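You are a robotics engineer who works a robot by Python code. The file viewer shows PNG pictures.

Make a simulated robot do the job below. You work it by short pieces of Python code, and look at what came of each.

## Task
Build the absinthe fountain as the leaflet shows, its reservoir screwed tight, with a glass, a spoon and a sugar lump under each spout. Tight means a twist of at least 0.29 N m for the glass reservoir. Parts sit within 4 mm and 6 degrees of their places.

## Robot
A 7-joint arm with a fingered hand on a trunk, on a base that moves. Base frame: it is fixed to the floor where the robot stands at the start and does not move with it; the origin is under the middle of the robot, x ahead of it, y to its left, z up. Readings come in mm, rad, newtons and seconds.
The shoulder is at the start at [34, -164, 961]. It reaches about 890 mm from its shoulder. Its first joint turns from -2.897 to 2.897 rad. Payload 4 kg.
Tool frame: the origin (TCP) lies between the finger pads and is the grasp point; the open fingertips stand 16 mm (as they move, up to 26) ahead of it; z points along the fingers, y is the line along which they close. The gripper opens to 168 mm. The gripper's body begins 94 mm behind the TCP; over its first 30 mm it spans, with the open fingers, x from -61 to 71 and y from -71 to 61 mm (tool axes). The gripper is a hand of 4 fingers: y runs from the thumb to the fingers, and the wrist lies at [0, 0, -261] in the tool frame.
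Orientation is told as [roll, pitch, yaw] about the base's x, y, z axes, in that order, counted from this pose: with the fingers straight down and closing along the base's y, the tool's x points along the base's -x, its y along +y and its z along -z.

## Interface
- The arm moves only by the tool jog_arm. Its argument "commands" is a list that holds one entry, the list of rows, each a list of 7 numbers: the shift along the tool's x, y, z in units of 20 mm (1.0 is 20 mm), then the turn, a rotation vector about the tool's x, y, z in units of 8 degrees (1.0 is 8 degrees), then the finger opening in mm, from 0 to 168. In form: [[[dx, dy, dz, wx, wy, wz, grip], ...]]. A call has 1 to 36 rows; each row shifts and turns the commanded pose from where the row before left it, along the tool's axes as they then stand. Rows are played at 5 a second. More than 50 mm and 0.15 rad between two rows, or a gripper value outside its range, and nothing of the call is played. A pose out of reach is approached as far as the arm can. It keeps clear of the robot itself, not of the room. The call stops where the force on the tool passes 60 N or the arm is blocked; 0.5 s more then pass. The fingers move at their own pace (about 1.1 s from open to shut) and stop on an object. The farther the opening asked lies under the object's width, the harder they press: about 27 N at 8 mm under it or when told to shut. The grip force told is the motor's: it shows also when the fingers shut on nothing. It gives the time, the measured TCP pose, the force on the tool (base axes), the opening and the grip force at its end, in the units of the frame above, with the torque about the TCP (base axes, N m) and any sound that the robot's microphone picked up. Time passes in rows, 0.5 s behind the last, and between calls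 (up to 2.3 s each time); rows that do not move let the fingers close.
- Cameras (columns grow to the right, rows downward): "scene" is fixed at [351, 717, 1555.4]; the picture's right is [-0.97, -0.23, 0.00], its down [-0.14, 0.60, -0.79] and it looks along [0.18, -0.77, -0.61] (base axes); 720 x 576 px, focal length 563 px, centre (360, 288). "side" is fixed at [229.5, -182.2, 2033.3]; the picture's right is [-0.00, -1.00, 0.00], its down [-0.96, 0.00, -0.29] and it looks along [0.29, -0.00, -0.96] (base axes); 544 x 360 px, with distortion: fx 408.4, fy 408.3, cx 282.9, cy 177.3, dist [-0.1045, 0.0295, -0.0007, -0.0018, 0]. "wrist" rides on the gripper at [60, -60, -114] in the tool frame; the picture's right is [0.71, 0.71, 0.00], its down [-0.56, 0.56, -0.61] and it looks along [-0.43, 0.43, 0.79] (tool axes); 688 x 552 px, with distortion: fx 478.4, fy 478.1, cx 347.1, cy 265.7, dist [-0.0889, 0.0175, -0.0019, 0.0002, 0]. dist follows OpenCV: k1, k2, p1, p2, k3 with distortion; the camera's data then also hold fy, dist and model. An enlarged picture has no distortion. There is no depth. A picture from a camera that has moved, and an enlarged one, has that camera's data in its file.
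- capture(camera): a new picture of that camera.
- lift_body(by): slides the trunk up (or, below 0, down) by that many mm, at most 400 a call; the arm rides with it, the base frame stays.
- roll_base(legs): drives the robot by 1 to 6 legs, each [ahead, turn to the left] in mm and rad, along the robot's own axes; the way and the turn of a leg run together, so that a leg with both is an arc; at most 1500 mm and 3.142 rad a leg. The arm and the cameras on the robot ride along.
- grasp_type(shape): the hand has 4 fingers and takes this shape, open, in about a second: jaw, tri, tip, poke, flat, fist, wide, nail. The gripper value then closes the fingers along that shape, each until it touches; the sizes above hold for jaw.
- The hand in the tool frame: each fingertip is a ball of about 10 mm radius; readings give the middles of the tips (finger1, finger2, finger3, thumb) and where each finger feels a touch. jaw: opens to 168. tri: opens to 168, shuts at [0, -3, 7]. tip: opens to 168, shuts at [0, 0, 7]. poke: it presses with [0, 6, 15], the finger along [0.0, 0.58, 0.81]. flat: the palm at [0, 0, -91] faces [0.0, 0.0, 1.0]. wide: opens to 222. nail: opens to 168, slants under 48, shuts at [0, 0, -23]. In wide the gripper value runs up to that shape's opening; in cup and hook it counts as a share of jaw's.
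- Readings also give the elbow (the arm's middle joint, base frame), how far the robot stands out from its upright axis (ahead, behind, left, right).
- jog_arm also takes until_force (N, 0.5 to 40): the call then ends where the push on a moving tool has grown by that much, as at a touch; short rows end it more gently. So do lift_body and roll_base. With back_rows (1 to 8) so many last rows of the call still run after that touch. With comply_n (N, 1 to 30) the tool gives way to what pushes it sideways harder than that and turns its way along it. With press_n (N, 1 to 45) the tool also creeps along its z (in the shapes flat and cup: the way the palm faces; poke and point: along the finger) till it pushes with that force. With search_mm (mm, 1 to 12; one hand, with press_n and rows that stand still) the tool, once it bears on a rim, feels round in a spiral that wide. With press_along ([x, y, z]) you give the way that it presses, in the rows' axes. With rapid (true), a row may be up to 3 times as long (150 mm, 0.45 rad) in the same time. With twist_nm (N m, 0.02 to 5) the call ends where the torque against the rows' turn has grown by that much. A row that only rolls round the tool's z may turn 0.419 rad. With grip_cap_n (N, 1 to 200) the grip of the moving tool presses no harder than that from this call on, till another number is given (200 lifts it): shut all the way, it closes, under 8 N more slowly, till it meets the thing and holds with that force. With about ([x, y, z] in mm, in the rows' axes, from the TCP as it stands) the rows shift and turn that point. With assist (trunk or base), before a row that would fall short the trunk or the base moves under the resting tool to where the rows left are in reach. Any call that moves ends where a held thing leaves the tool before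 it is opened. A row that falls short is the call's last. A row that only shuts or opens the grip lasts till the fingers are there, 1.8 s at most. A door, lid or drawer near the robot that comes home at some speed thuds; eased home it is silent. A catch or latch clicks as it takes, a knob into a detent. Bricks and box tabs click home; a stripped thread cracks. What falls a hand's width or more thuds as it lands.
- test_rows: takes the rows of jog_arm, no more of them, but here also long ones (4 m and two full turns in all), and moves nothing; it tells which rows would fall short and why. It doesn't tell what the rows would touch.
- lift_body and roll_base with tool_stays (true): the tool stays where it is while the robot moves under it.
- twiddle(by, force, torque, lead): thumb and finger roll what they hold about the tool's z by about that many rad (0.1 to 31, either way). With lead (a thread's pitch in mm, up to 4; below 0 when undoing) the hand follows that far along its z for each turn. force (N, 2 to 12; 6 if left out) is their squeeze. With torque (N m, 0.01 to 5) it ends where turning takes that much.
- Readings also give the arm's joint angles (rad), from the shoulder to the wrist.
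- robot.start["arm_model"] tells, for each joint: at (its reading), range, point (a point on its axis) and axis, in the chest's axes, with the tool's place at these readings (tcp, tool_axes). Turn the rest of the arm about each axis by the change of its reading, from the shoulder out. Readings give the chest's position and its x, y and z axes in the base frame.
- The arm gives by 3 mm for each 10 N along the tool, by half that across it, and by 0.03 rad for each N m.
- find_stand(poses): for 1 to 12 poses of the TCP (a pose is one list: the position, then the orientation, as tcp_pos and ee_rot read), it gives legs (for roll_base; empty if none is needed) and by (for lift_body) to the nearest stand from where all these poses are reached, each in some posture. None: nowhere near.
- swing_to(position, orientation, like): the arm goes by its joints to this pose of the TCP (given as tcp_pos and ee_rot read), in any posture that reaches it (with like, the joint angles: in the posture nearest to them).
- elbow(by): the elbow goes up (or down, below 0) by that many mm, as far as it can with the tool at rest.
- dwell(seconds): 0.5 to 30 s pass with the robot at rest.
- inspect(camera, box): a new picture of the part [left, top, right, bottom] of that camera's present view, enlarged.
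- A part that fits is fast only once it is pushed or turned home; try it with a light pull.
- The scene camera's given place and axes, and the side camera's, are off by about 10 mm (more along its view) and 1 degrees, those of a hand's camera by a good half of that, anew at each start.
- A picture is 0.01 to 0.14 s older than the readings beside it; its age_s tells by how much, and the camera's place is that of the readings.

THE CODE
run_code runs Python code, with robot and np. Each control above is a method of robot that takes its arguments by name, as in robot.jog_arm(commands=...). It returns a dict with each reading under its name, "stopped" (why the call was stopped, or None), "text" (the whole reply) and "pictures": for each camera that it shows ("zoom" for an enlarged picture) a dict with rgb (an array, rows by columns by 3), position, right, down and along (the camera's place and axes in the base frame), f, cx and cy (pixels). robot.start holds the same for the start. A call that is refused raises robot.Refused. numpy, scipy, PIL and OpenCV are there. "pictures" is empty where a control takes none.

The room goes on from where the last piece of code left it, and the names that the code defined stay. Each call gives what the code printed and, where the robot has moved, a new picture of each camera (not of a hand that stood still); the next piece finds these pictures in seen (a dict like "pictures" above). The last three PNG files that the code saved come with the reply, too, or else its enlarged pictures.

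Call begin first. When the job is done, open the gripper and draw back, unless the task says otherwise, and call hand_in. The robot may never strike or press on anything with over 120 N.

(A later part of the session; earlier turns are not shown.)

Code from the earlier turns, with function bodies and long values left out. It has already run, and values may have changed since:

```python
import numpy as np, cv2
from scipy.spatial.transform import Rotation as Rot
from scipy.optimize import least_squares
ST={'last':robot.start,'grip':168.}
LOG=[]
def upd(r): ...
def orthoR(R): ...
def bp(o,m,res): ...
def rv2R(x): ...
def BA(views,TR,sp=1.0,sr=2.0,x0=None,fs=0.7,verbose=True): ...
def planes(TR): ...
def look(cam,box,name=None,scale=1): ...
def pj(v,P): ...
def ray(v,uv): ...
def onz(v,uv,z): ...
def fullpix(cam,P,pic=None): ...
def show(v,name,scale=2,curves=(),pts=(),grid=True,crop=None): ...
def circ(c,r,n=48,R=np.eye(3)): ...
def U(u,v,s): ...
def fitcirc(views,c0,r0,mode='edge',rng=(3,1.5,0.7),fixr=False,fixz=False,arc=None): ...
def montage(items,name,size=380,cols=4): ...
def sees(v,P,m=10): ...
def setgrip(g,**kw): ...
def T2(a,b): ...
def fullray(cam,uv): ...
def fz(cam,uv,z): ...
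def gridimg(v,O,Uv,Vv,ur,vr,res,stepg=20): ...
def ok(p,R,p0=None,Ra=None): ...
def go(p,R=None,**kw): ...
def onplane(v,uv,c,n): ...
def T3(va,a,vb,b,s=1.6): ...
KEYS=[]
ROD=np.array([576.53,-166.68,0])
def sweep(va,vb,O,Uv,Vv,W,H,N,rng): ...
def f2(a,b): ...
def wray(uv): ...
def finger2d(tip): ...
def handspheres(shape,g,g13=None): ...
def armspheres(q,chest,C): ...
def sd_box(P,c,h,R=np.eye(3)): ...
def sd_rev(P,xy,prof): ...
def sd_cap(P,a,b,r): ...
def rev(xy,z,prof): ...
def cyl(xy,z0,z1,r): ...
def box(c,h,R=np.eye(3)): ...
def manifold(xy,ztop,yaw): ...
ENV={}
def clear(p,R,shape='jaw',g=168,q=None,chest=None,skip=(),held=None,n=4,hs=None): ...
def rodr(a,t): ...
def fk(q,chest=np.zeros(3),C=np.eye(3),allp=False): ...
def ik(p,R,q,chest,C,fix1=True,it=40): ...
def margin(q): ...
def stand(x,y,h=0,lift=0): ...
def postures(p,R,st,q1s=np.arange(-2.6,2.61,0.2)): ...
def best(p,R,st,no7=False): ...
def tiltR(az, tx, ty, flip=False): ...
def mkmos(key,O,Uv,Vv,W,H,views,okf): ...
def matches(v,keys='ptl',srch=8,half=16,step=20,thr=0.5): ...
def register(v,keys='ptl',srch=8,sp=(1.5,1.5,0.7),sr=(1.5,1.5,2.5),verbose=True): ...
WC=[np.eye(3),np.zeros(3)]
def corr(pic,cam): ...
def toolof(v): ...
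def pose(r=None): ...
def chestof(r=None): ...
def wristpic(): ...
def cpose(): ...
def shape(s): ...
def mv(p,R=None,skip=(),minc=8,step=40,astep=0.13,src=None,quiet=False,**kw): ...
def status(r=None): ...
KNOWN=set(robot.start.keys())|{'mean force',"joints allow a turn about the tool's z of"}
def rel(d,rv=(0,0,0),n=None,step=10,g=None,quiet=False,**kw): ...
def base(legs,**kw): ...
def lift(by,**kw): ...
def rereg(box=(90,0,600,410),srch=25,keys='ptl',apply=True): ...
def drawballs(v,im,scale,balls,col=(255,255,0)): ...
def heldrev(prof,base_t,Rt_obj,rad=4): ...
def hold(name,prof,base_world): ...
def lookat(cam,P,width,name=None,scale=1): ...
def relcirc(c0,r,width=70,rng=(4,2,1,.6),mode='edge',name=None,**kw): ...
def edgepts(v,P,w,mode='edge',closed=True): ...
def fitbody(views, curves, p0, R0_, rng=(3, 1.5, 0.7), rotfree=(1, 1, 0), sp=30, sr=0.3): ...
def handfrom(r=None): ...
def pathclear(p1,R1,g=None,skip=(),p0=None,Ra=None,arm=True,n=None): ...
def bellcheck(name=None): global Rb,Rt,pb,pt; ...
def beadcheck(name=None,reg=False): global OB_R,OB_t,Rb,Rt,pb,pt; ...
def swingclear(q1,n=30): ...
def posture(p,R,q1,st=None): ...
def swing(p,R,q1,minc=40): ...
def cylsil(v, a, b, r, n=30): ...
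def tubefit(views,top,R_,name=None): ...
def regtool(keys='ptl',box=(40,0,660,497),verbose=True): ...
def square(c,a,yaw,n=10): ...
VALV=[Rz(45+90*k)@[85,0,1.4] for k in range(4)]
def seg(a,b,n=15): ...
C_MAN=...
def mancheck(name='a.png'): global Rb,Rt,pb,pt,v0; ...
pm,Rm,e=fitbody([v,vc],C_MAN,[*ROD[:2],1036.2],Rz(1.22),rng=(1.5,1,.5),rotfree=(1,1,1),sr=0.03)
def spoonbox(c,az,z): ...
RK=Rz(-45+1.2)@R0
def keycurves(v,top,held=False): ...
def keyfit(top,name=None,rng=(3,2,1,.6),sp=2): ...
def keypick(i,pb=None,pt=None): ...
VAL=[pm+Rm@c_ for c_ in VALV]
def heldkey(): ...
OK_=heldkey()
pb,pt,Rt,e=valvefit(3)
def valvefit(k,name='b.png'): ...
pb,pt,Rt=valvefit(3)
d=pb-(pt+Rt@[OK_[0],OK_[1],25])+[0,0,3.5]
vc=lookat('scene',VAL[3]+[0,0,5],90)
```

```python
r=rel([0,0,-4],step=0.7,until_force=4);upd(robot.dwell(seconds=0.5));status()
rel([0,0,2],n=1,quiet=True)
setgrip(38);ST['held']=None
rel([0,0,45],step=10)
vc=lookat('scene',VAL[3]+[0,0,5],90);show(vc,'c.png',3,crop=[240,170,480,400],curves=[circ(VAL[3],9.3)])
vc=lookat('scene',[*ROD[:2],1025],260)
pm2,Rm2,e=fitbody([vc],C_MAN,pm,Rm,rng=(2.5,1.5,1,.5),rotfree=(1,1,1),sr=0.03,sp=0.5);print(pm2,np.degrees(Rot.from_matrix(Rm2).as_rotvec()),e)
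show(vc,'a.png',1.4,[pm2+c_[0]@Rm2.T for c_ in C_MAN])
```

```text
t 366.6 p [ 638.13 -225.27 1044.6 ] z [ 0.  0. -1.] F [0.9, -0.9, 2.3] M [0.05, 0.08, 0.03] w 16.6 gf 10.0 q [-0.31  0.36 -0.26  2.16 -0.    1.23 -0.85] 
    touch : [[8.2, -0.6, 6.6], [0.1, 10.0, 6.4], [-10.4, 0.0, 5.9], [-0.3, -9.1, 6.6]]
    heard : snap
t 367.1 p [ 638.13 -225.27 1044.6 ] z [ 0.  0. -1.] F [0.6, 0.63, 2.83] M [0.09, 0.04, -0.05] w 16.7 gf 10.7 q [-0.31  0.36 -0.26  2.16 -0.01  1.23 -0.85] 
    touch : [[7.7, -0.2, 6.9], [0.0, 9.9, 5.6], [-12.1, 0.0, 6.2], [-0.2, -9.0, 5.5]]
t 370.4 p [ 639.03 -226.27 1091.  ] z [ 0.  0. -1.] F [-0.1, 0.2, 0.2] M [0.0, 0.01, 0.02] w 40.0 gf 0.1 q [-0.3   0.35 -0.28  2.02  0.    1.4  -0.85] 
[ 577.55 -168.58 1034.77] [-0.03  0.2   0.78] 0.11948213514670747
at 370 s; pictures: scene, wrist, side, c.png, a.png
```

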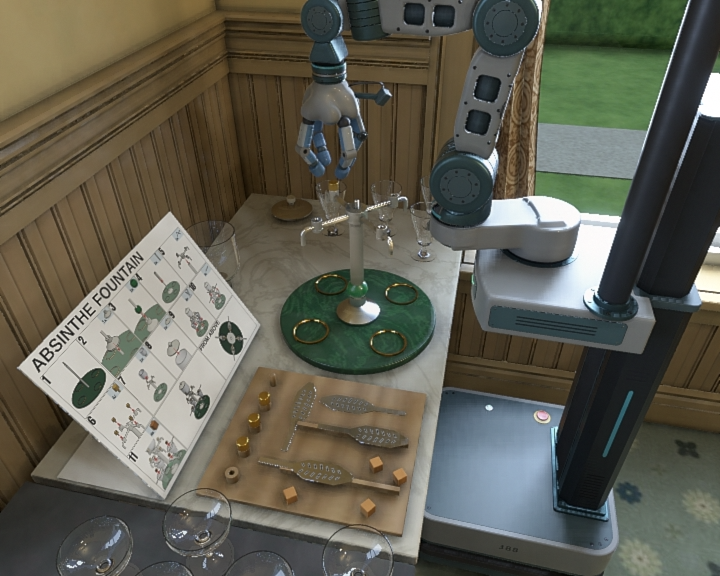

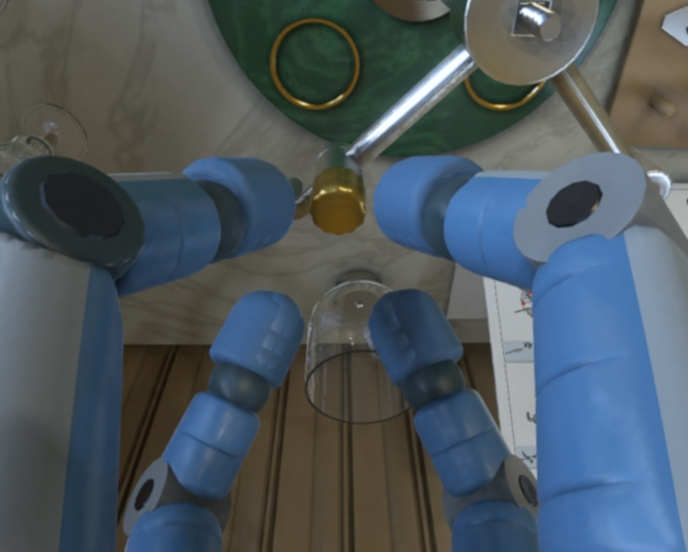

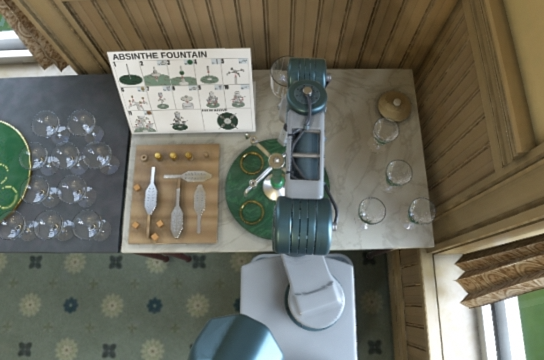

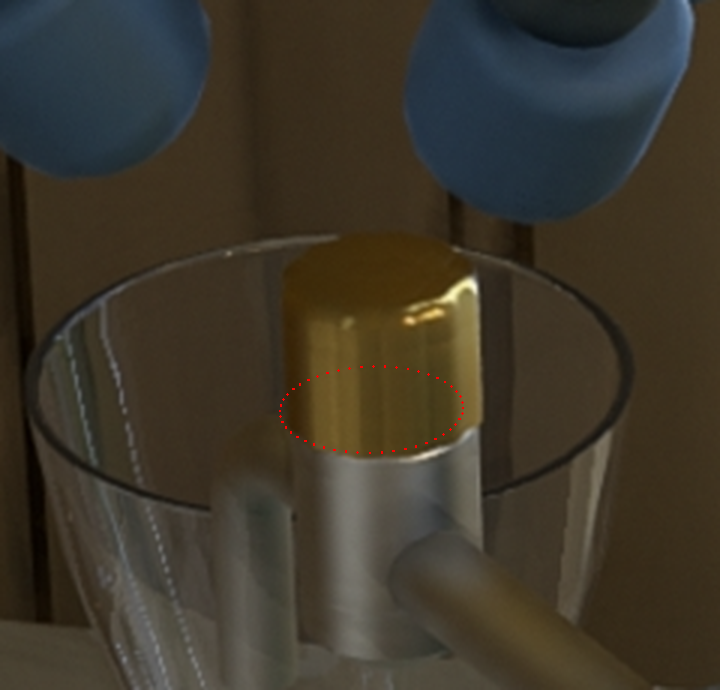

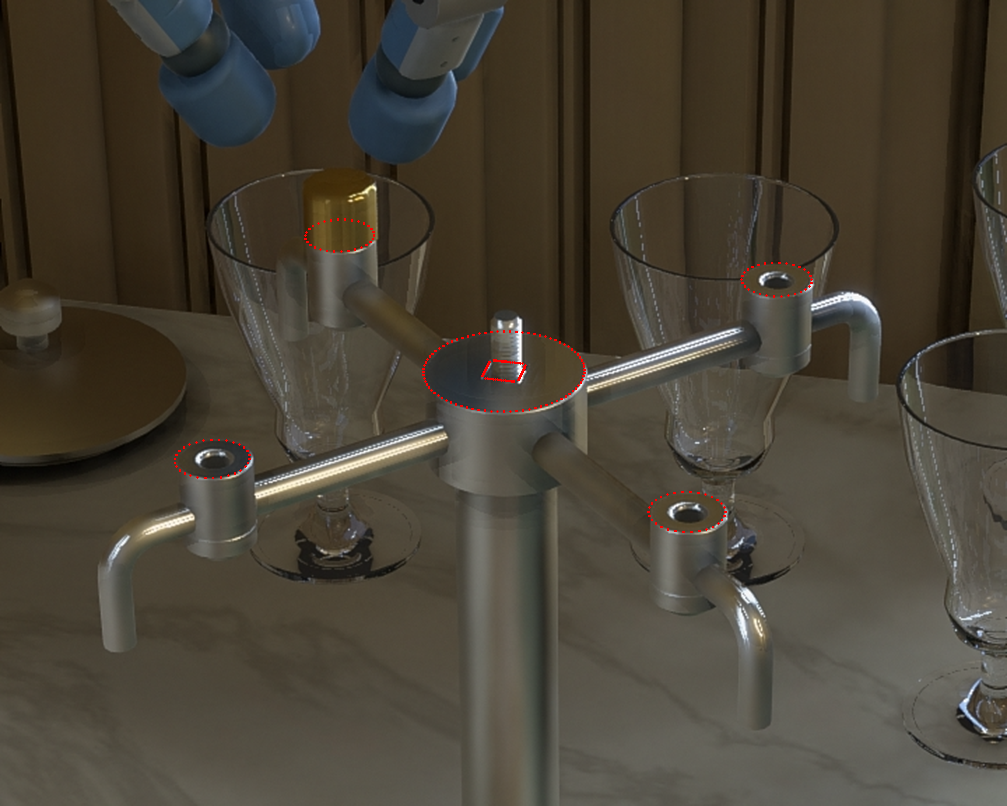

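```python
def upd(r):
    if 'tcp_pos' in r: ST['last']=r
    if 'heard' in r: print('  HEARD',r['heard'],'at',r.get('time_s'));LOG.append((r.get('time_s'),r['heard']))
    return r
KNOWN|={'heard'}
ENV['vkey3']=cyl(VAL[3],1037,1054,10)
def keyto(k):
    global OK_
    ST['held']=np.array([[0,0,6,9.8],[0,0,18,3.5],[0,0,24,3.5]])
    p=pose()[0];mv([p[0]-15,p[1]-20,950],RK,minc=5,quiet=True)
    mv([600,10,1105],RK,quiet=True)
    mv([*VAL[k][:2],1100],RK)
    OK_=heldkey();pb,pt,Rt=valvefit(k)
    d=pb-(pt+Rt@[OK_[0],OK_[1],25])+[0,0,3.5];print(d);assert np.linalg.norm(d[:2])<5
    rel(d,step=8,quiet=True)
def keypush(k):
    n0=len(LOG)
    r=rel([0,0,-17],step=1.2,until_force=5)
    if r['stopped']: return False
    for _ in range(3):
        if len(LOG)>n0: break
        r=rel([0,0,-3],step=0.6,until_force=5)
        if r['stopped']: break
    return len(LOG)>n0
def keydone(k):
    rel([0,0,1.5],n=1,quiet=True);setgrip(38);ST['held']=None;rel([0,0,50],step=10,quiet=True);ENV['vkey%d'%k]=cyl(VAL[k],1037,1054,10)
    vc=lookat('scene',[*ROD[:2],1030],250,'c.png',1.4)
mv([600,10,1110],RK,quiet=True)
mv([660,200,950],RK,quiet=True)
mv([*KEYS[1][:2],850],RK)
keypick(1);keyto(0)
okk=keypush(0);print(okk)
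if okk: keydone(0)
```

```text
t 375.4 p [673.19 220.48 849.9 ] z [-0.  0. -1.] F [0.5, -0.7, -0.8] M [0.0, 0.07, 0.03] w 40.0 gf 0.0 q [-0.88  0.08  0.92  1.22 -0.01  1.    0.01] 
   clr [(33.3, 'key1', 'f3t', 1.0), (36.4, 'key2', 'f3t', 1.0)]
key [673.26 221.09 805.44] [672.05 220.49 849.2 ] 0.1485133386248206
key [672.95 220.35 805.77] [674.06 221.49 805.05] 0.12505703151762007
t 380.1 p [673.79 220.08 804.  ] z [ 0.  0. -1.] F [0.37, 0.01, 0.15] M [0.0, -0.02, -0.01] w 16.8 gf 7.0 q [-0.88  0.07  1.02  1.2  -0.    0.92  0.01] 
    touch : [[9.5, -0.2, 5.9], [-0.1, 10.4, 7.1], [-10.5, 0.0, 7.3], [-0.2, -8.3, 6.1]]
t 382.1 p [673.89 220.98 827.9 ] z [ 0.  0. -1.] F [-0.7, -0.5, 0.3] M [0.01, 0.0, 0.04] w 16.3 gf 7.1 q [-0.87  0.07  0.96  1.21 -0.    0.96  0.01] 
    touch : [[8.6, 0.0, 5.7], [-0.5, 10.6, 7.2], [-10.2, 0.3, 6.7], [-0.3, -9.3, 6.0]]
t 386.6 p [ 636.16 -107.17 1098.7 ] z [-0. -0. -1.] F [0.0, 0.4, -0.5] M [-0.02, 0.01, 0.0] w 16.0 gf 6.9 q [-0.55  0.29 -0.19  1.92  0.01  1.42 -0.55] 
    touch : [[9.2, -0.5, 5.6], [-0.3, 10.2, 7.2], [-9.8, 0.4, 7.0], [0.3, -9.0, 5.5]]
   clr [(34.8, 'manifold', 'held', 1.0), (66.2, 'rod', 'tht', 1.0)]
held key [ 1.97 -1.88] 0.1417378540571868 touch [-0.3000000000000007, 0.5999999999999996]
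valve (array([ 635.54, -105.54, 1037.36]), np.float64(9.194647940134967), np.float64(0.06409864981649308)) (array([ 635.63, -105.77, 1037.86]), np.float64(5.058050802044784), np.float64(0.021256664860592307)) [ 633.58 -107.45 1099.86]
[  4.76   1.85 -33.76]
Traceback (most recent call last):
  File "code86", line 32, in <module>
    keypick(1);keyto(0)
               ~~~~~^^^
  File "code86", line 15, in keyto
    d=pb-(pt+Rt@[OK_[0],OK_[1],25])+[0,0,3.5];print(d);assert np.linalg.norm(d[:2])<5
                                                              ^^^^^^^^^^^^^^^^^^^^^^^
AssertionError
at 387 s; pictures: scene, wrist, side, a.png, b.png
```

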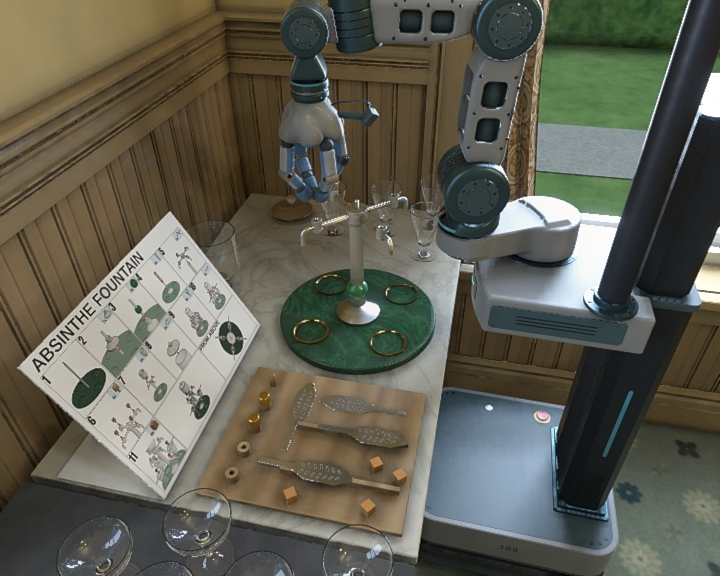

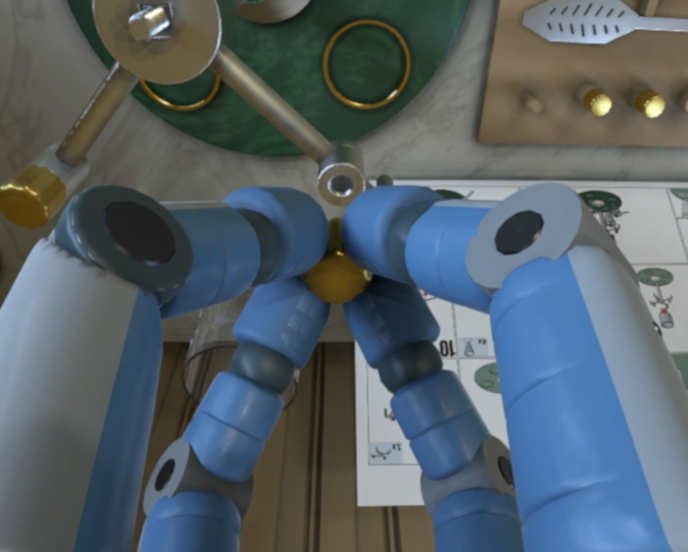

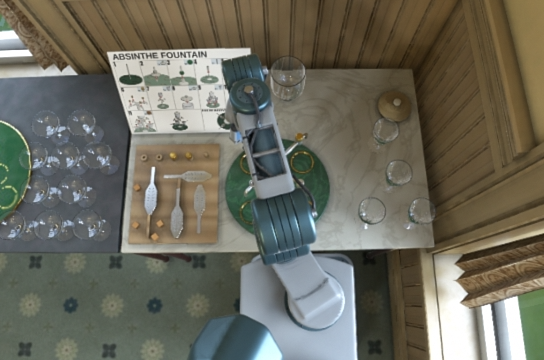

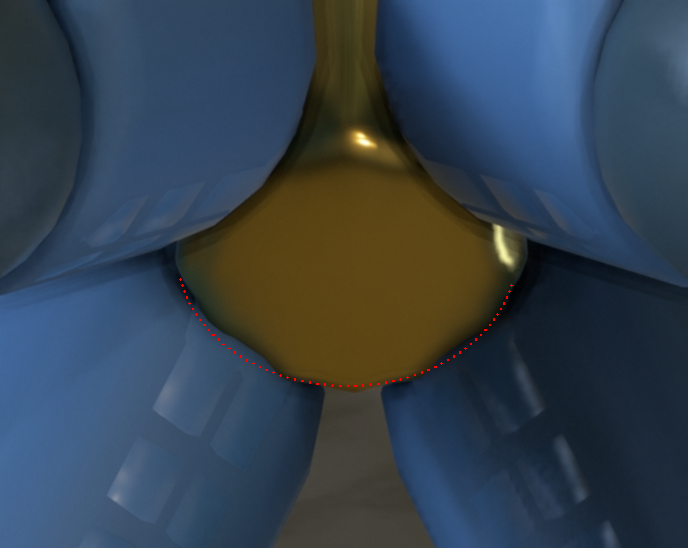

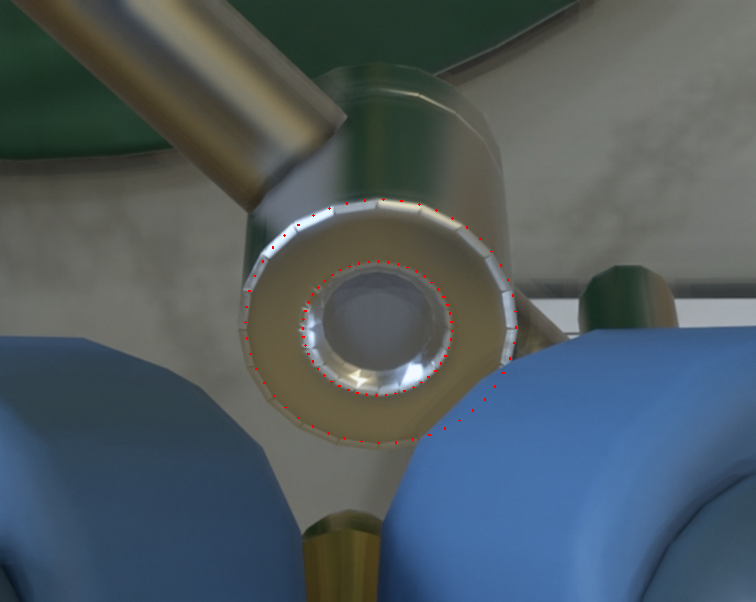

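```python
status()
print(VAL,KEYS)
```

```text
t 386.6 p [ 636.16 -107.17 1098.7 ] z [-0. -0. -1.] F [0.0, 0.4, -0.5] M [-0.02, 0.01, 0.0] w 16.0 gf 6.9 q [-0.55  0.29 -0.19  1.92  0.01  1.42 -0.55] 
    touch : [[9.2, -0.5, 5.6], [-0.3, 10.2, 7.2], [-9.8, 0.4, 7.0], [0.3, -9.0, 5.5]]
[array([ 636.35, -105.97, 1037.28]), array([ 516.17, -108.42, 1037.4 ]), array([ 518.63, -228.61, 1037.45]), array([ 638.81, -226.15, 1037.32])] [array([671.85, 269.9 , 803.29]), array([673.08, 220.6 , 803.04]), array([674.29, 171.1 , 802.77]), array([675.17, 121.73, 802.86])]
at 387 s; pictures: none, as the robot has not moved
```

```python
pb,pt,Rt=valvefit(0)
d=pb-(pt+Rt@[-0.3,0.6,28])+[0,0,4.5];print(d)
rel(d,step=8)
vc=lookat('scene',VAL[0]+[0,0,5],90,'c.png',1.4)
v=look('wrist',[255,205,435,355],'a.png',1.2)
```

```text
valve (array([ 635.54, -105.54, 1037.36]), np.float64(9.193342039800132), np.float64(0.06724147195741202)) (array([ 635.63, -105.76, 1037.86]), np.float64(5.0536154736383265), np.float64(0.022238614156804958)) [ 633.58 -107.45 1099.86]
[  1.42   1.63 -29.75]
t 388.0 p [ 637.35 -104.27 1070.6 ] z [-0. -0. -1.] F [0.6, -0.8, 0.1] M [-0.02, -0.02, 0.01] w 16.0 gf 7.2 q [-0.55  0.28 -0.17  2.    0.01  1.32 -0.54] 
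    touch : [[8.8, -0.4, 6.1], [0.6, 10.0, 6.7], [-9.4, -0.5, 6.7], [-0.1, -9.4, 6.3]]
at 388 s; pictures: scene, wrist, side, b.png, c.png, a.png
```

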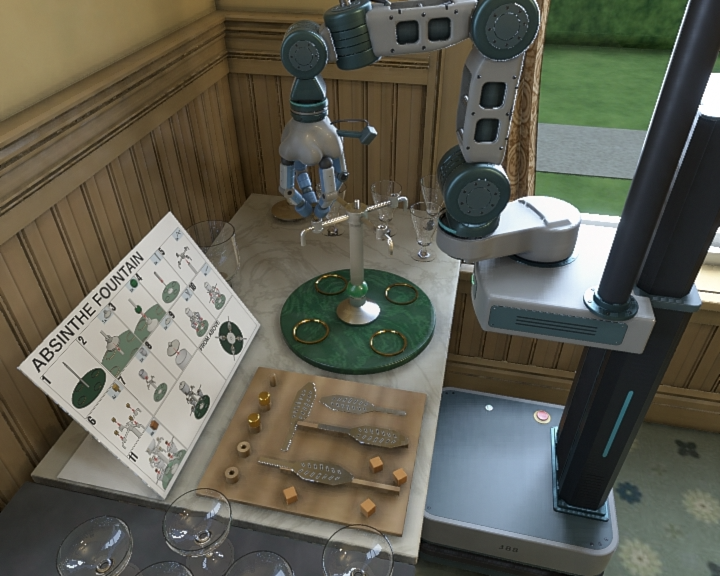

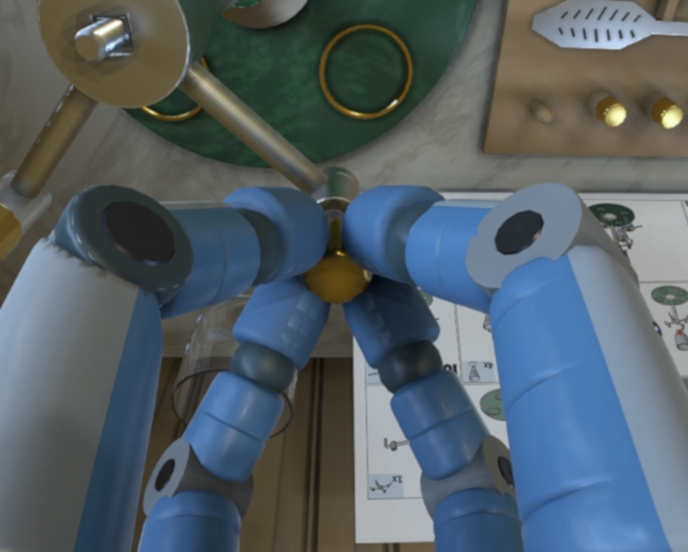

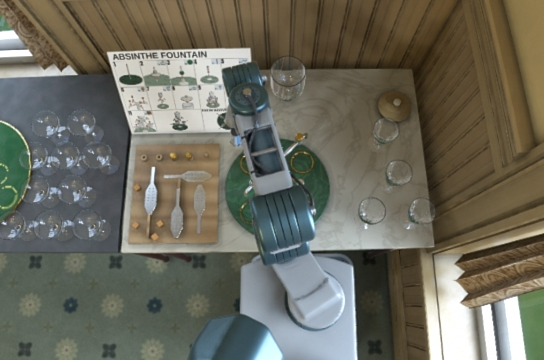

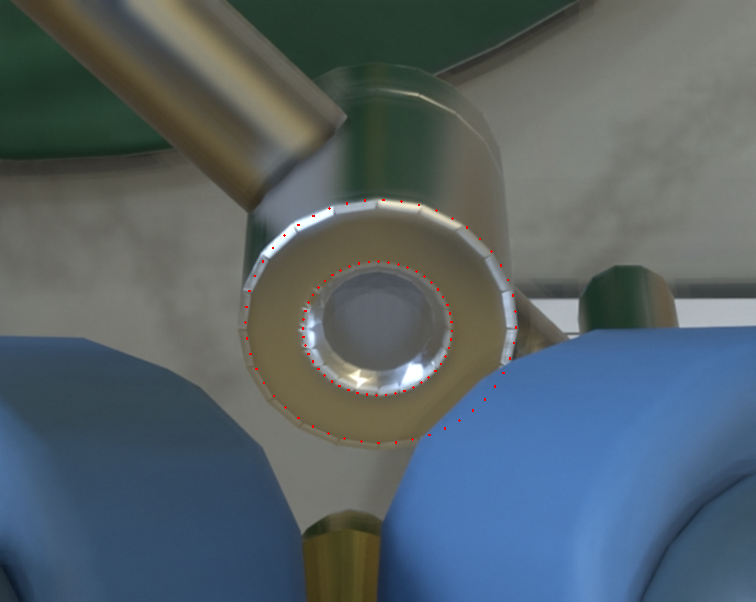

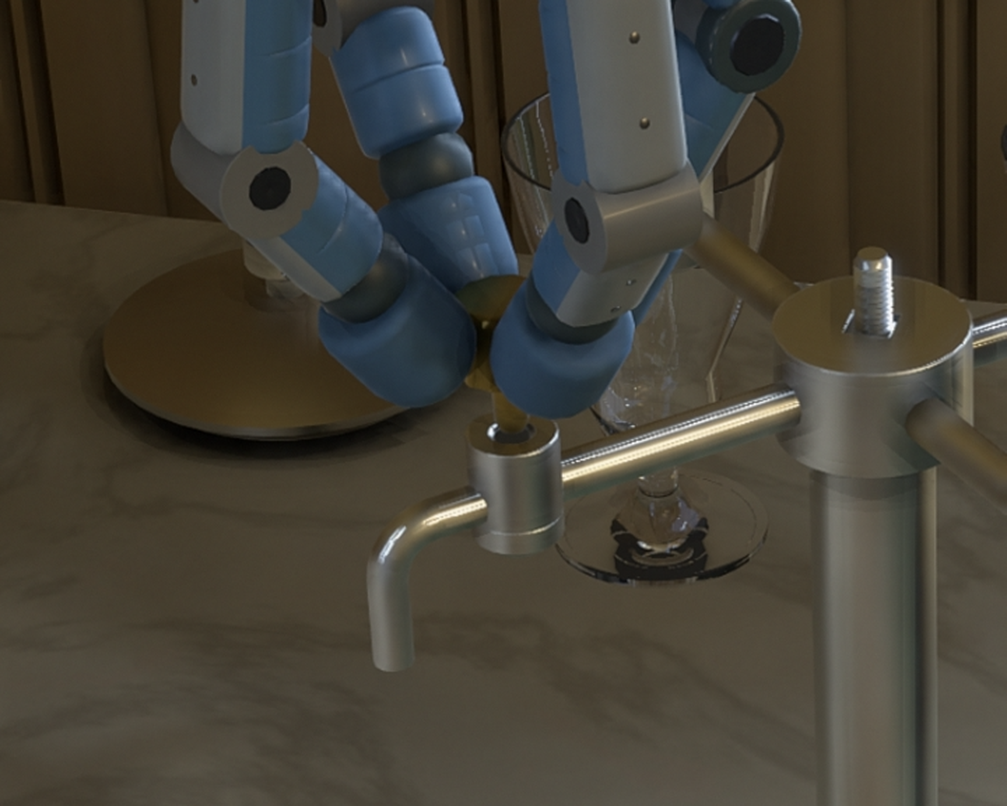

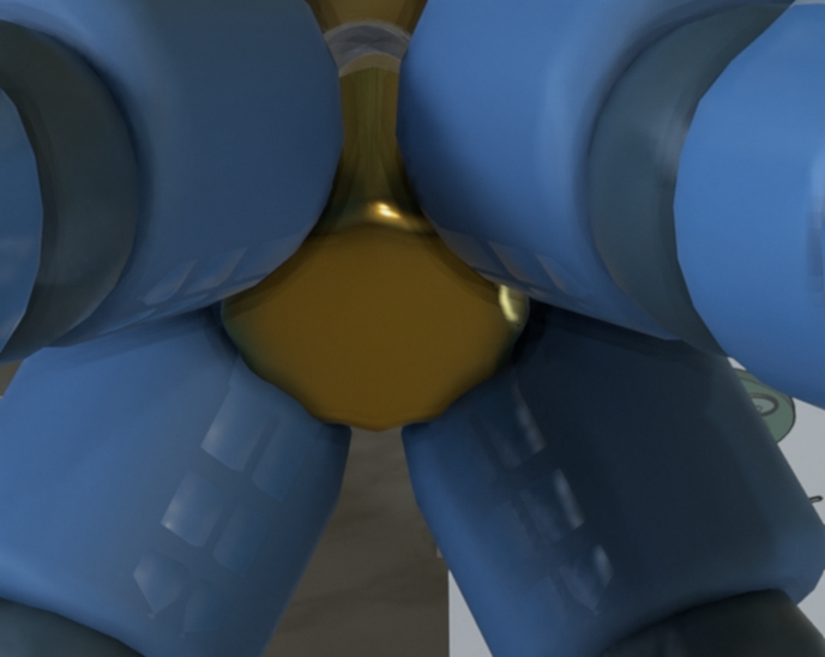

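```python
ok=keypush(0);print(ok,LOG[-3:])
vc=lookat('scene',VAL[0]+[0,0,5],90,'c.png',1.2)
```

```text
t 391.5 p [ 636.25 -104.47 1054.8 ] z [-0. -0. -1.] F [1.0, 0.0, 0.0] M [0.02, -0.02, 0.0] w 14.7 gf 6.7 q [-0.55  0.29 -0.16  2.04  0.01  1.26 -0.54] 
    touch : [[8.9, 0.0, 5.9], [-0.7, 10.3, 6.8], [-10.1, -0.4, 7.2], [-0.5, -9.3, 6.9]]
t 393.1 p [ 636.05 -104.77 1052.1 ] z [-0. -0. -1.] F [0.2, 1.1, -0.1] M [0.04, 0.01, -0.02] w 14.3 gf 7.2 q [-0.55  0.29 -0.16  2.05  0.01  1.25 -0.54] 
    touch : [[8.2, 0.5, 6.2], [0.8, 9.8, 7.5], [-10.0, 0.4, 6.9], [0.4, -9.0, 7.0]]
t 394.6 p [ 635.95 -104.77 1048.2 ] z [-0. -0. -1.] F [0.9, 0.0, 1.5] M [-0.01, -0.01, -0.03] w 15.8 gf 7.0 q [-0.55  0.29 -0.16  2.06  0.01  1.24 -0.54] 
    touch : [[10.1, -0.4, 6.3], [-0.1, 9.6, 6.8], [-10.3, 0.1, 7.7], [0.2, -9.5, 5.9]]
  HEARD snap at 396.2
t 396.2 p [ 637.25 -104.97 1046.5 ] z [ 0. -0. -1.] F [1.7, 2.8, 5.9] M [-0.01, 0.03, -0.03] w 16.0 gf 9.8 q [-0.55  0.28 -0.16  2.07  0.01  1.23 -0.54] 
    touch : [[10.8, 0.1, 5.5], [0.8, 10.6, 6.6], [-10.5, 0.3, 6.0], [0.2, -9.2, 5.6]]
True [(396.2, 'snap')]
at 396 s; pictures: scene, wrist, side, c.png
```

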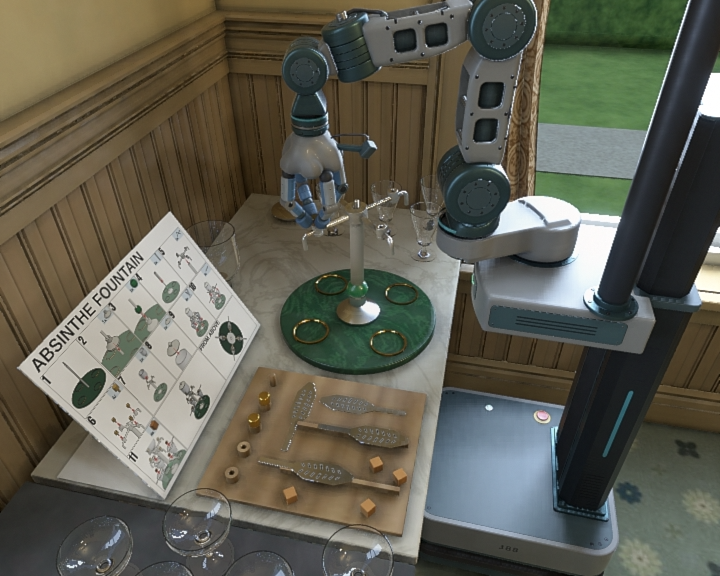

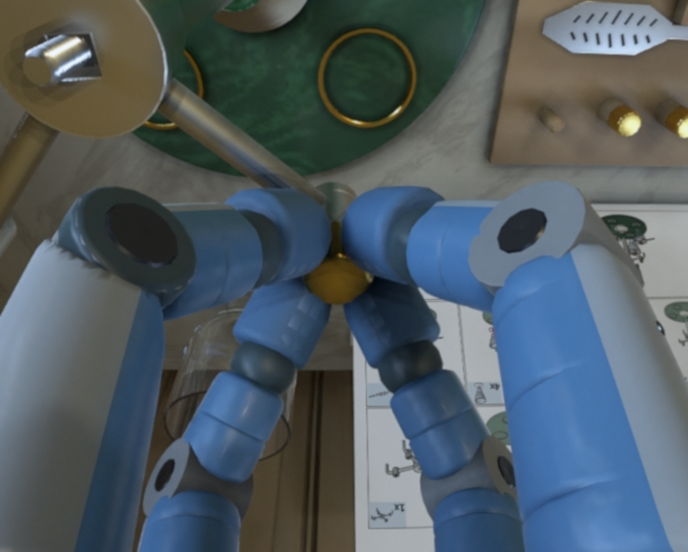

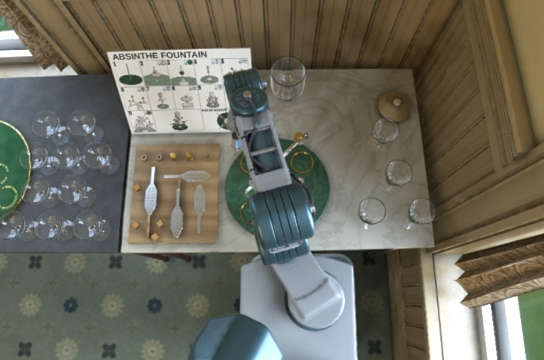

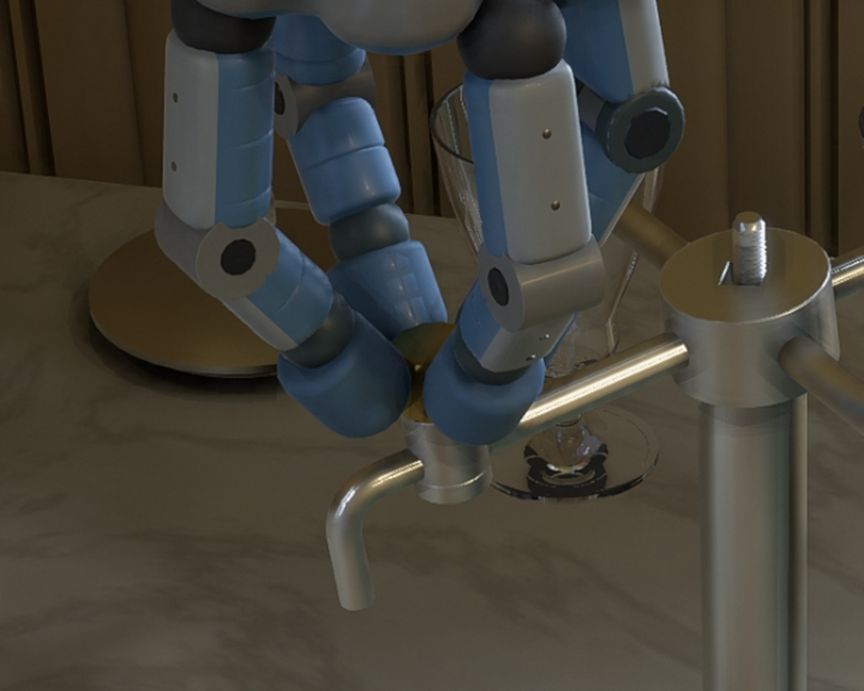

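```python
rel([0,0,2.5],n=2);keydone(0);status()
```

```text
t 397.1 p [ 636.95 -104.27 1048.9 ] z [ 0. -0. -1.] F [2.3, 2.2, 1.5] M [-0.04, 0.03, -0.01] w 15.6 gf 10.1 q [-0.55  0.28 -0.16  2.06  0.01  1.24 -0.54] 
    touch : [[10.1, 0.7, 6.1], [-0.6, 9.7, 6.8], [-9.6, 0.0, 6.6], [-0.1, -8.7, 6.6]]
t 400.7 p [ 636.65 -104.77 1100.3 ] z [ 0. -0. -1.] F [-0.1, -0.7, 0.4] M [0.0, -0.02, 0.0] w 38.0 gf 0.1 q [-0.54  0.27 -0.19  1.91  0.02  1.42 -0.54]
at 401 s; pictures: scene, wrist, side, c.png
```

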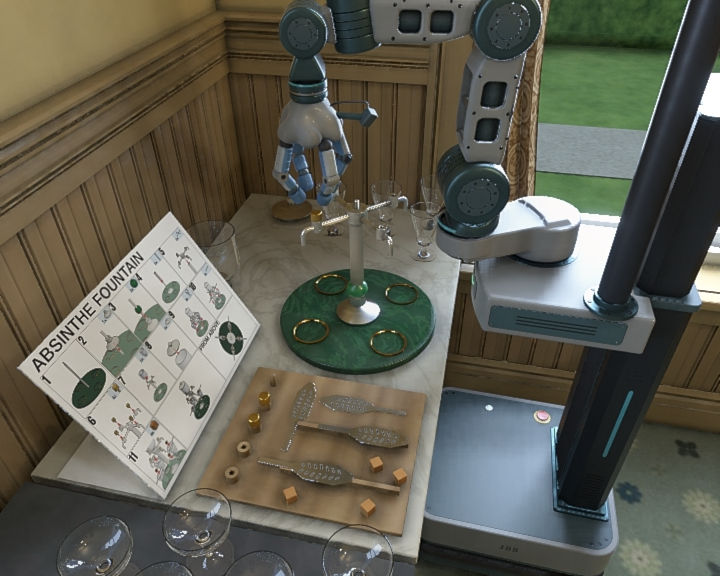

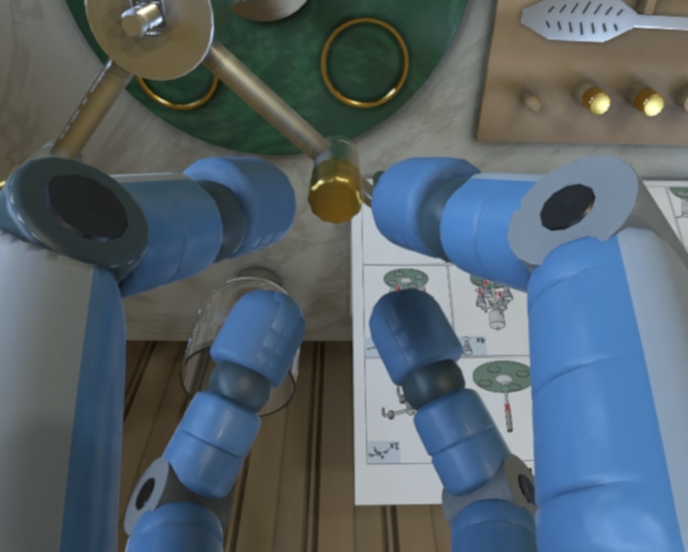

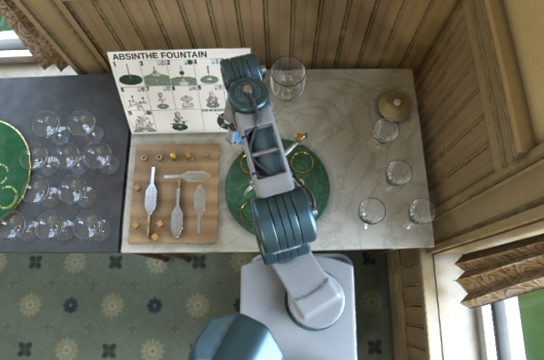

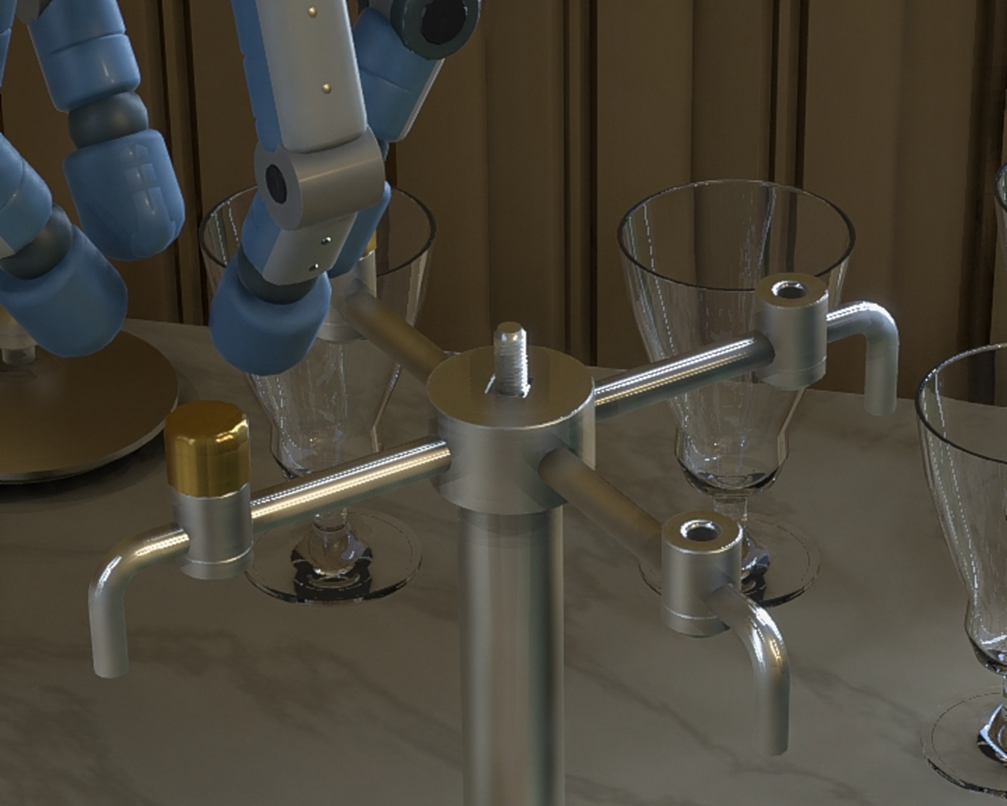

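```python
mv([640,10,1105],RK,quiet=True)
mv([690,110,1000],RK)
```

```text
t 403.1 p [ 691.84  111.71 1000.8 ] z [-0.  0. -1.] F [-0.2, -0.5, 0.9] M [0.02, -0.02, -0.02] w 38.0 gf 0.1 q [-0.78  0.14  0.46  1.44 -0.01  1.24 -0.15] 
   clr [(88.4, 'vkey0', 'tht', 0.08), (93.8, 'manifold', 'link1', 0.08)]
at 403 s; pictures: scene, wrist, side
```

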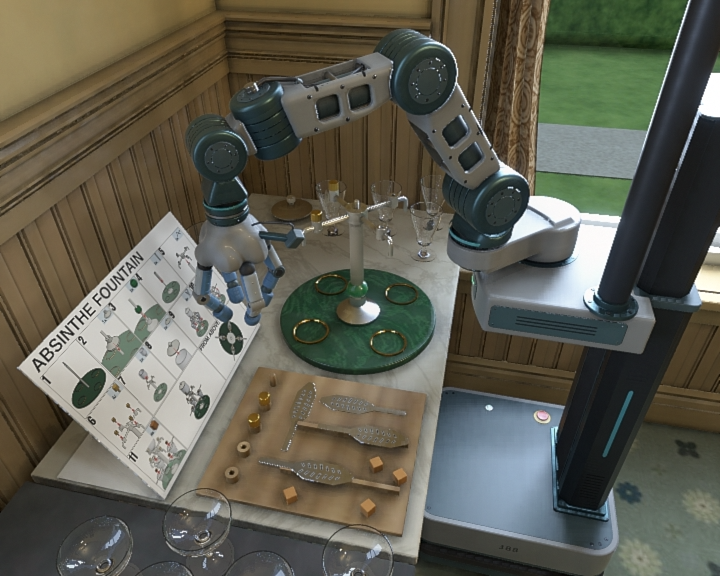

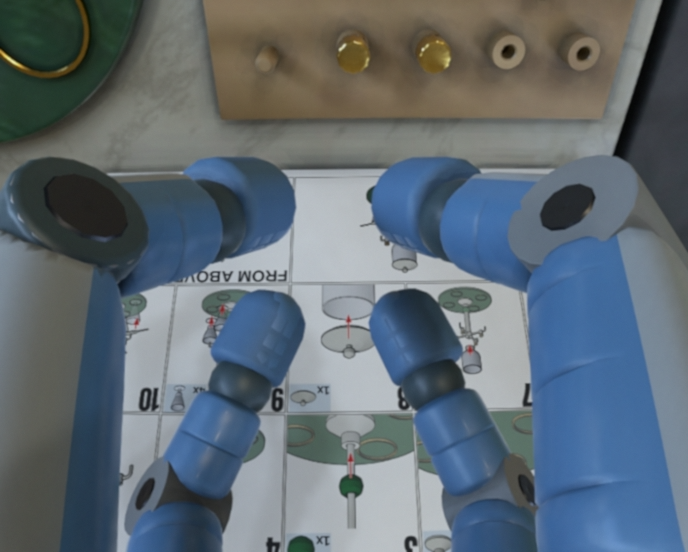

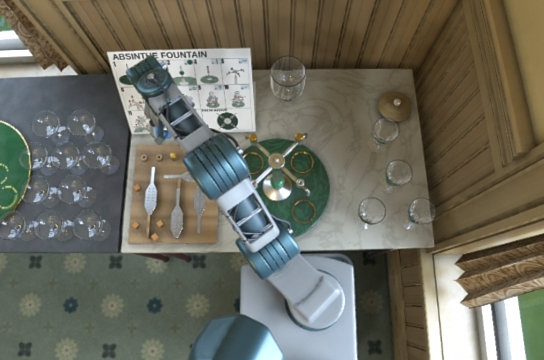

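```python
for bx in (171,130,100,80):
    st=stand(bx,-267,0,63)
    print(bx,[best(np.array(p,float),RK,st)[1] for p in ([*KEYS[2][:2],800],[*KEYS[3][:2],800],[*VAL[1][:2],1045],[*VAL[2][:2],1045],[*VAL[1][:2],1105],[*VAL[2][:2],1105])])
print(chestof(),WC)
```

```text
171 [np.float64(1.14), np.float64(1.1), np.float64(0.55), np.float64(0.51), np.float64(0.57), np.float64(0.57)]
130 [np.float64(1.05), np.float64(1.13), np.float64(0.71), np.float64(0.58), np.float64(0.57), np.float64(0.57)]
100 [np.float64(0.95), np.float64(1.08), np.float64(0.73), np.float64(0.68), np.float64(0.57), np.float64(0.57)]
80 [np.float64(0.84), np.float64(1.01), np.float64(0.75), np.float64(0.75), np.float64(0.57), np.float64(0.57)]
(array([ 170.39, -266.04, 1102.1 ]), array([[ 1.  , -0.01, -0.  ],
       [ 0.01,  1.  , -0.  ],
       [ 0.  ,  0.  ,  1.  ]])) [array([[ 1., -0.,  0.],
       [ 0.,  1.,  0.],
       [ 0.,  0.,  1.]]), array([-0.9 ,  0.01,  0.  ])]
at 403 s; pictures: none, as the robot has not moved
```

```python
base([[-80,0]]);status()
v=rereg()
mv([*KEYS[2][:2],850],RK)
keypick(2)
v=look('wrist',[255,205,435,355],'b.png',1.0)
```

```text
base [91.6, -266.9, 0.006] None [586.0, 262.0, 437.0, 267.0]
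t 404.6 p [ 612.24  110.59 1000.6 ] z [ 0.  0. -1.] F [-0.1, -0.1, 0.4] M [0.02, 0.01, -0.01] w 38.0 gf 0.1 q [-0.78  0.15  0.46  1.45 -0.01  1.23 -0.15] 
reg [ 0.3  -0.91 -0.29  0.03  0.62 -2.07] {'p': (2, 4), 't': (1, 1), 'l': (39, 41)} med 0.11
WC yaw mrad -0.6 shift at rod [-1.   -0.17  0.  ]
t 406.0 p [673.51 169.57 850.5 ] z [-0.  0. -1.] F [-0.1, -0.4, 0.4] M [0.04, -0.03, 0.0] w 38.0 gf 0.0 q [-0.74  0.07  1.04  0.99 -0.01  1.11 -0.12] 
   clr [(33.4, 'key2', 'f1t', 1.0), (37.0, 'key3', 'tht', 1.0)]
key [675.94 169.31 805.32] [673.78 170.41 851.12] 0.1681060465895531
key [675.25 169.5  805.3 ] [675.8  169.58 802.21] 0.12836288633574938
t 410.6 p [676.01 170.57 802.2 ] z [-0.    0.01 -1.  ] F [0.17, -0.14, 0.35] M [-0.02, 0.04, -0.03] w 14.9 gf 6.4 q [-0.74  0.07  1.14  0.97 -0.01  1.02 -0.12] 
    touch : [[9.1, -0.7, 7.0], [0.2, 9.4, 7.2], [-10.6, 0.4, 6.6], [-0.7, -10.5, 7.1]]
t 412.6 p [677.51 169.87 825.7 ] z [-0.  0. -1.] F [-0.6, -0.4, -0.4] M [-0.06, -0.02, -0.02] w 14.9 gf 6.9 q [-0.73  0.07  1.09  0.99 -0.01  1.06 -0.12] 
    touch : [[8.6, 0.2, 6.8], [-0.1, 8.6, 7.0], [-10.1, -0.8, 6.8], [-0.2, -9.5, 7.0]]
at 413 s; pictures: scene, wrist, side, a.png, b.png
```

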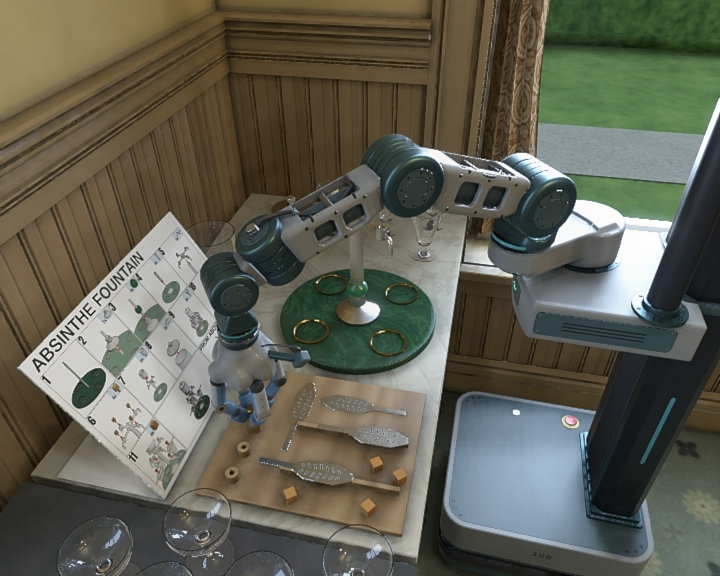

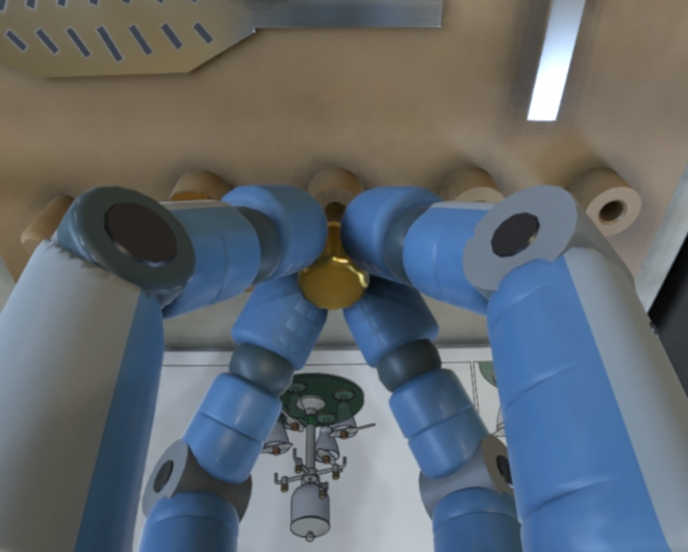

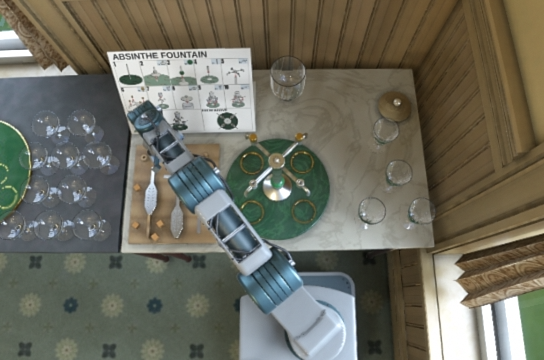

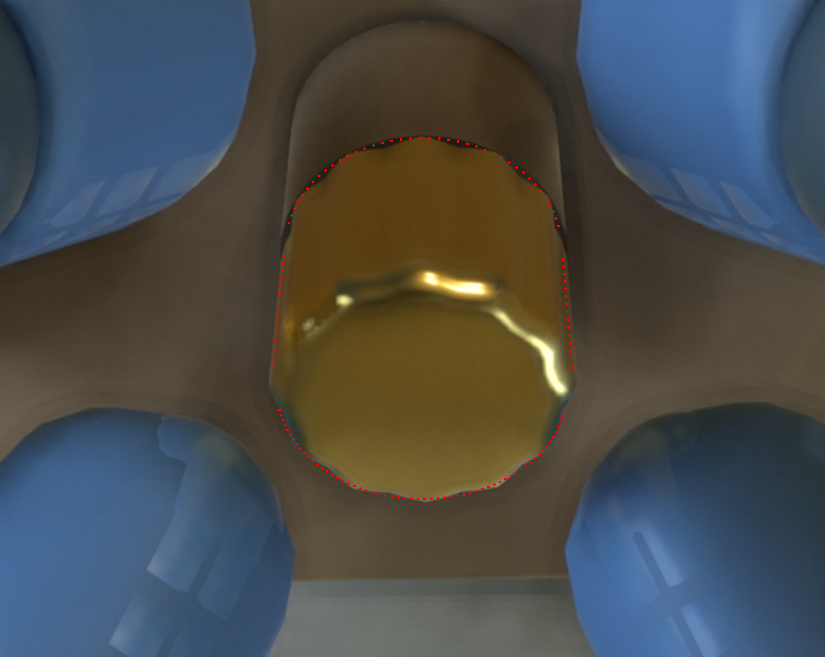

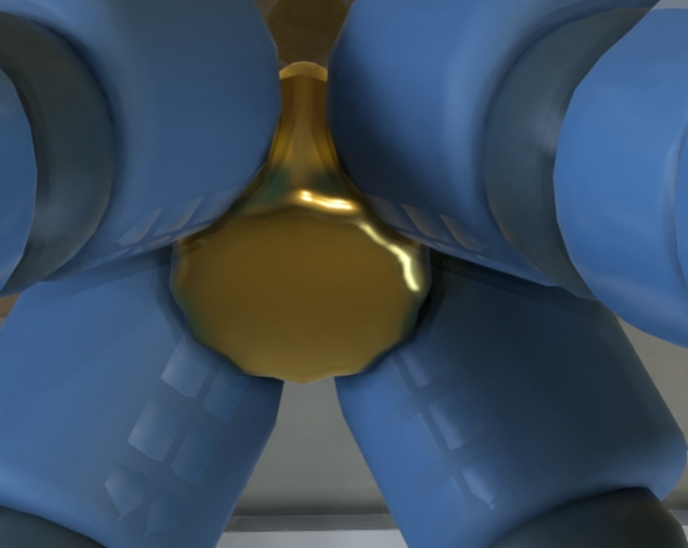

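```python
def keyto(k):
    ST['held']=np.array([[0,0,6,9.8],[0,0,18,3.5],[0,0,24,3.5]])
    p=pose()[0];mv([p[0]-15,p[1]-20,950],RK,minc=5,quiet=True)
    mv([560,10,1105],RK,quiet=True)
    mv([*VAL[k][:2],1100],RK)
    try: print(heldkey())
    except Exception as e: print(e)
    pb,pt,Rt=valvefit(k)
    d=pb-(pt+Rt@[-0.5,0.2,27])+[0,0,5];print(d);assert np.linalg.norm(d[:2])<6
    rel(d,step=8)
    vc=lookat('scene',VAL[k]+[0,0,5],90,'c.png',1.2)
    v=look('wrist',[275,165,395,275],'a.png',1.0)
keyto(2)
```

```text
t 417.7 p [ 520.16 -228.63 1099.1 ] z [-0.01  0.   -1.  ] F [0.4, 0.4, -0.3] M [0.02, 0.02, 0.01] w 15.0 gf 10.0 q [-0.27  0.33 -0.43  2.12 -0.04  1.46 -0.83] 
    touch : [[9.0, 0.1, 6.5], [-0.4, 8.4, 7.2], [-9.4, -0.2, 7.0], [0.4, -9.5, 5.9]]
   clr [(34.8, 'manifold', 'held', 1.0), (42.4, 'rod', 'f3t', 0.67)]
held key [-0.76 -0.04] 0.13716752998952686 touch [-0.20000000000000018, -0.5499999999999998]
[-0.76 -0.04 -2.  ]
valve (array([ 518.33, -229.19, 1037.31]), np.float64(9.545077931149281), np.float64(0.032206617179604734)) (array([ 518.17, -229.17, 1037.81]), np.float64(5.079282438738809), np.float64(0.026833412976174927)) [ 519.18 -230.42 1099.82]
[ -1.25   1.31 -30.26]
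t 419.0 p [ 518.16 -227.23 1067.7 ] z [-0.  0. -1.] F [-0.2, 0.1, -0.6] M [0.01, 0.02, 0.01] w 15.0 gf 9.8 q [-0.28  0.33 -0.44  2.23 -0.02  1.35 -0.83] 
    touch : [[9.5, 0.1, 6.2], [-0.3, 8.7, 7.3], [-9.9, -1.0, 7.0], [0.9, -10.5, 6.4]]
at 419 s; pictures: scene, wrist, side, b.png, c.png, a.png
```

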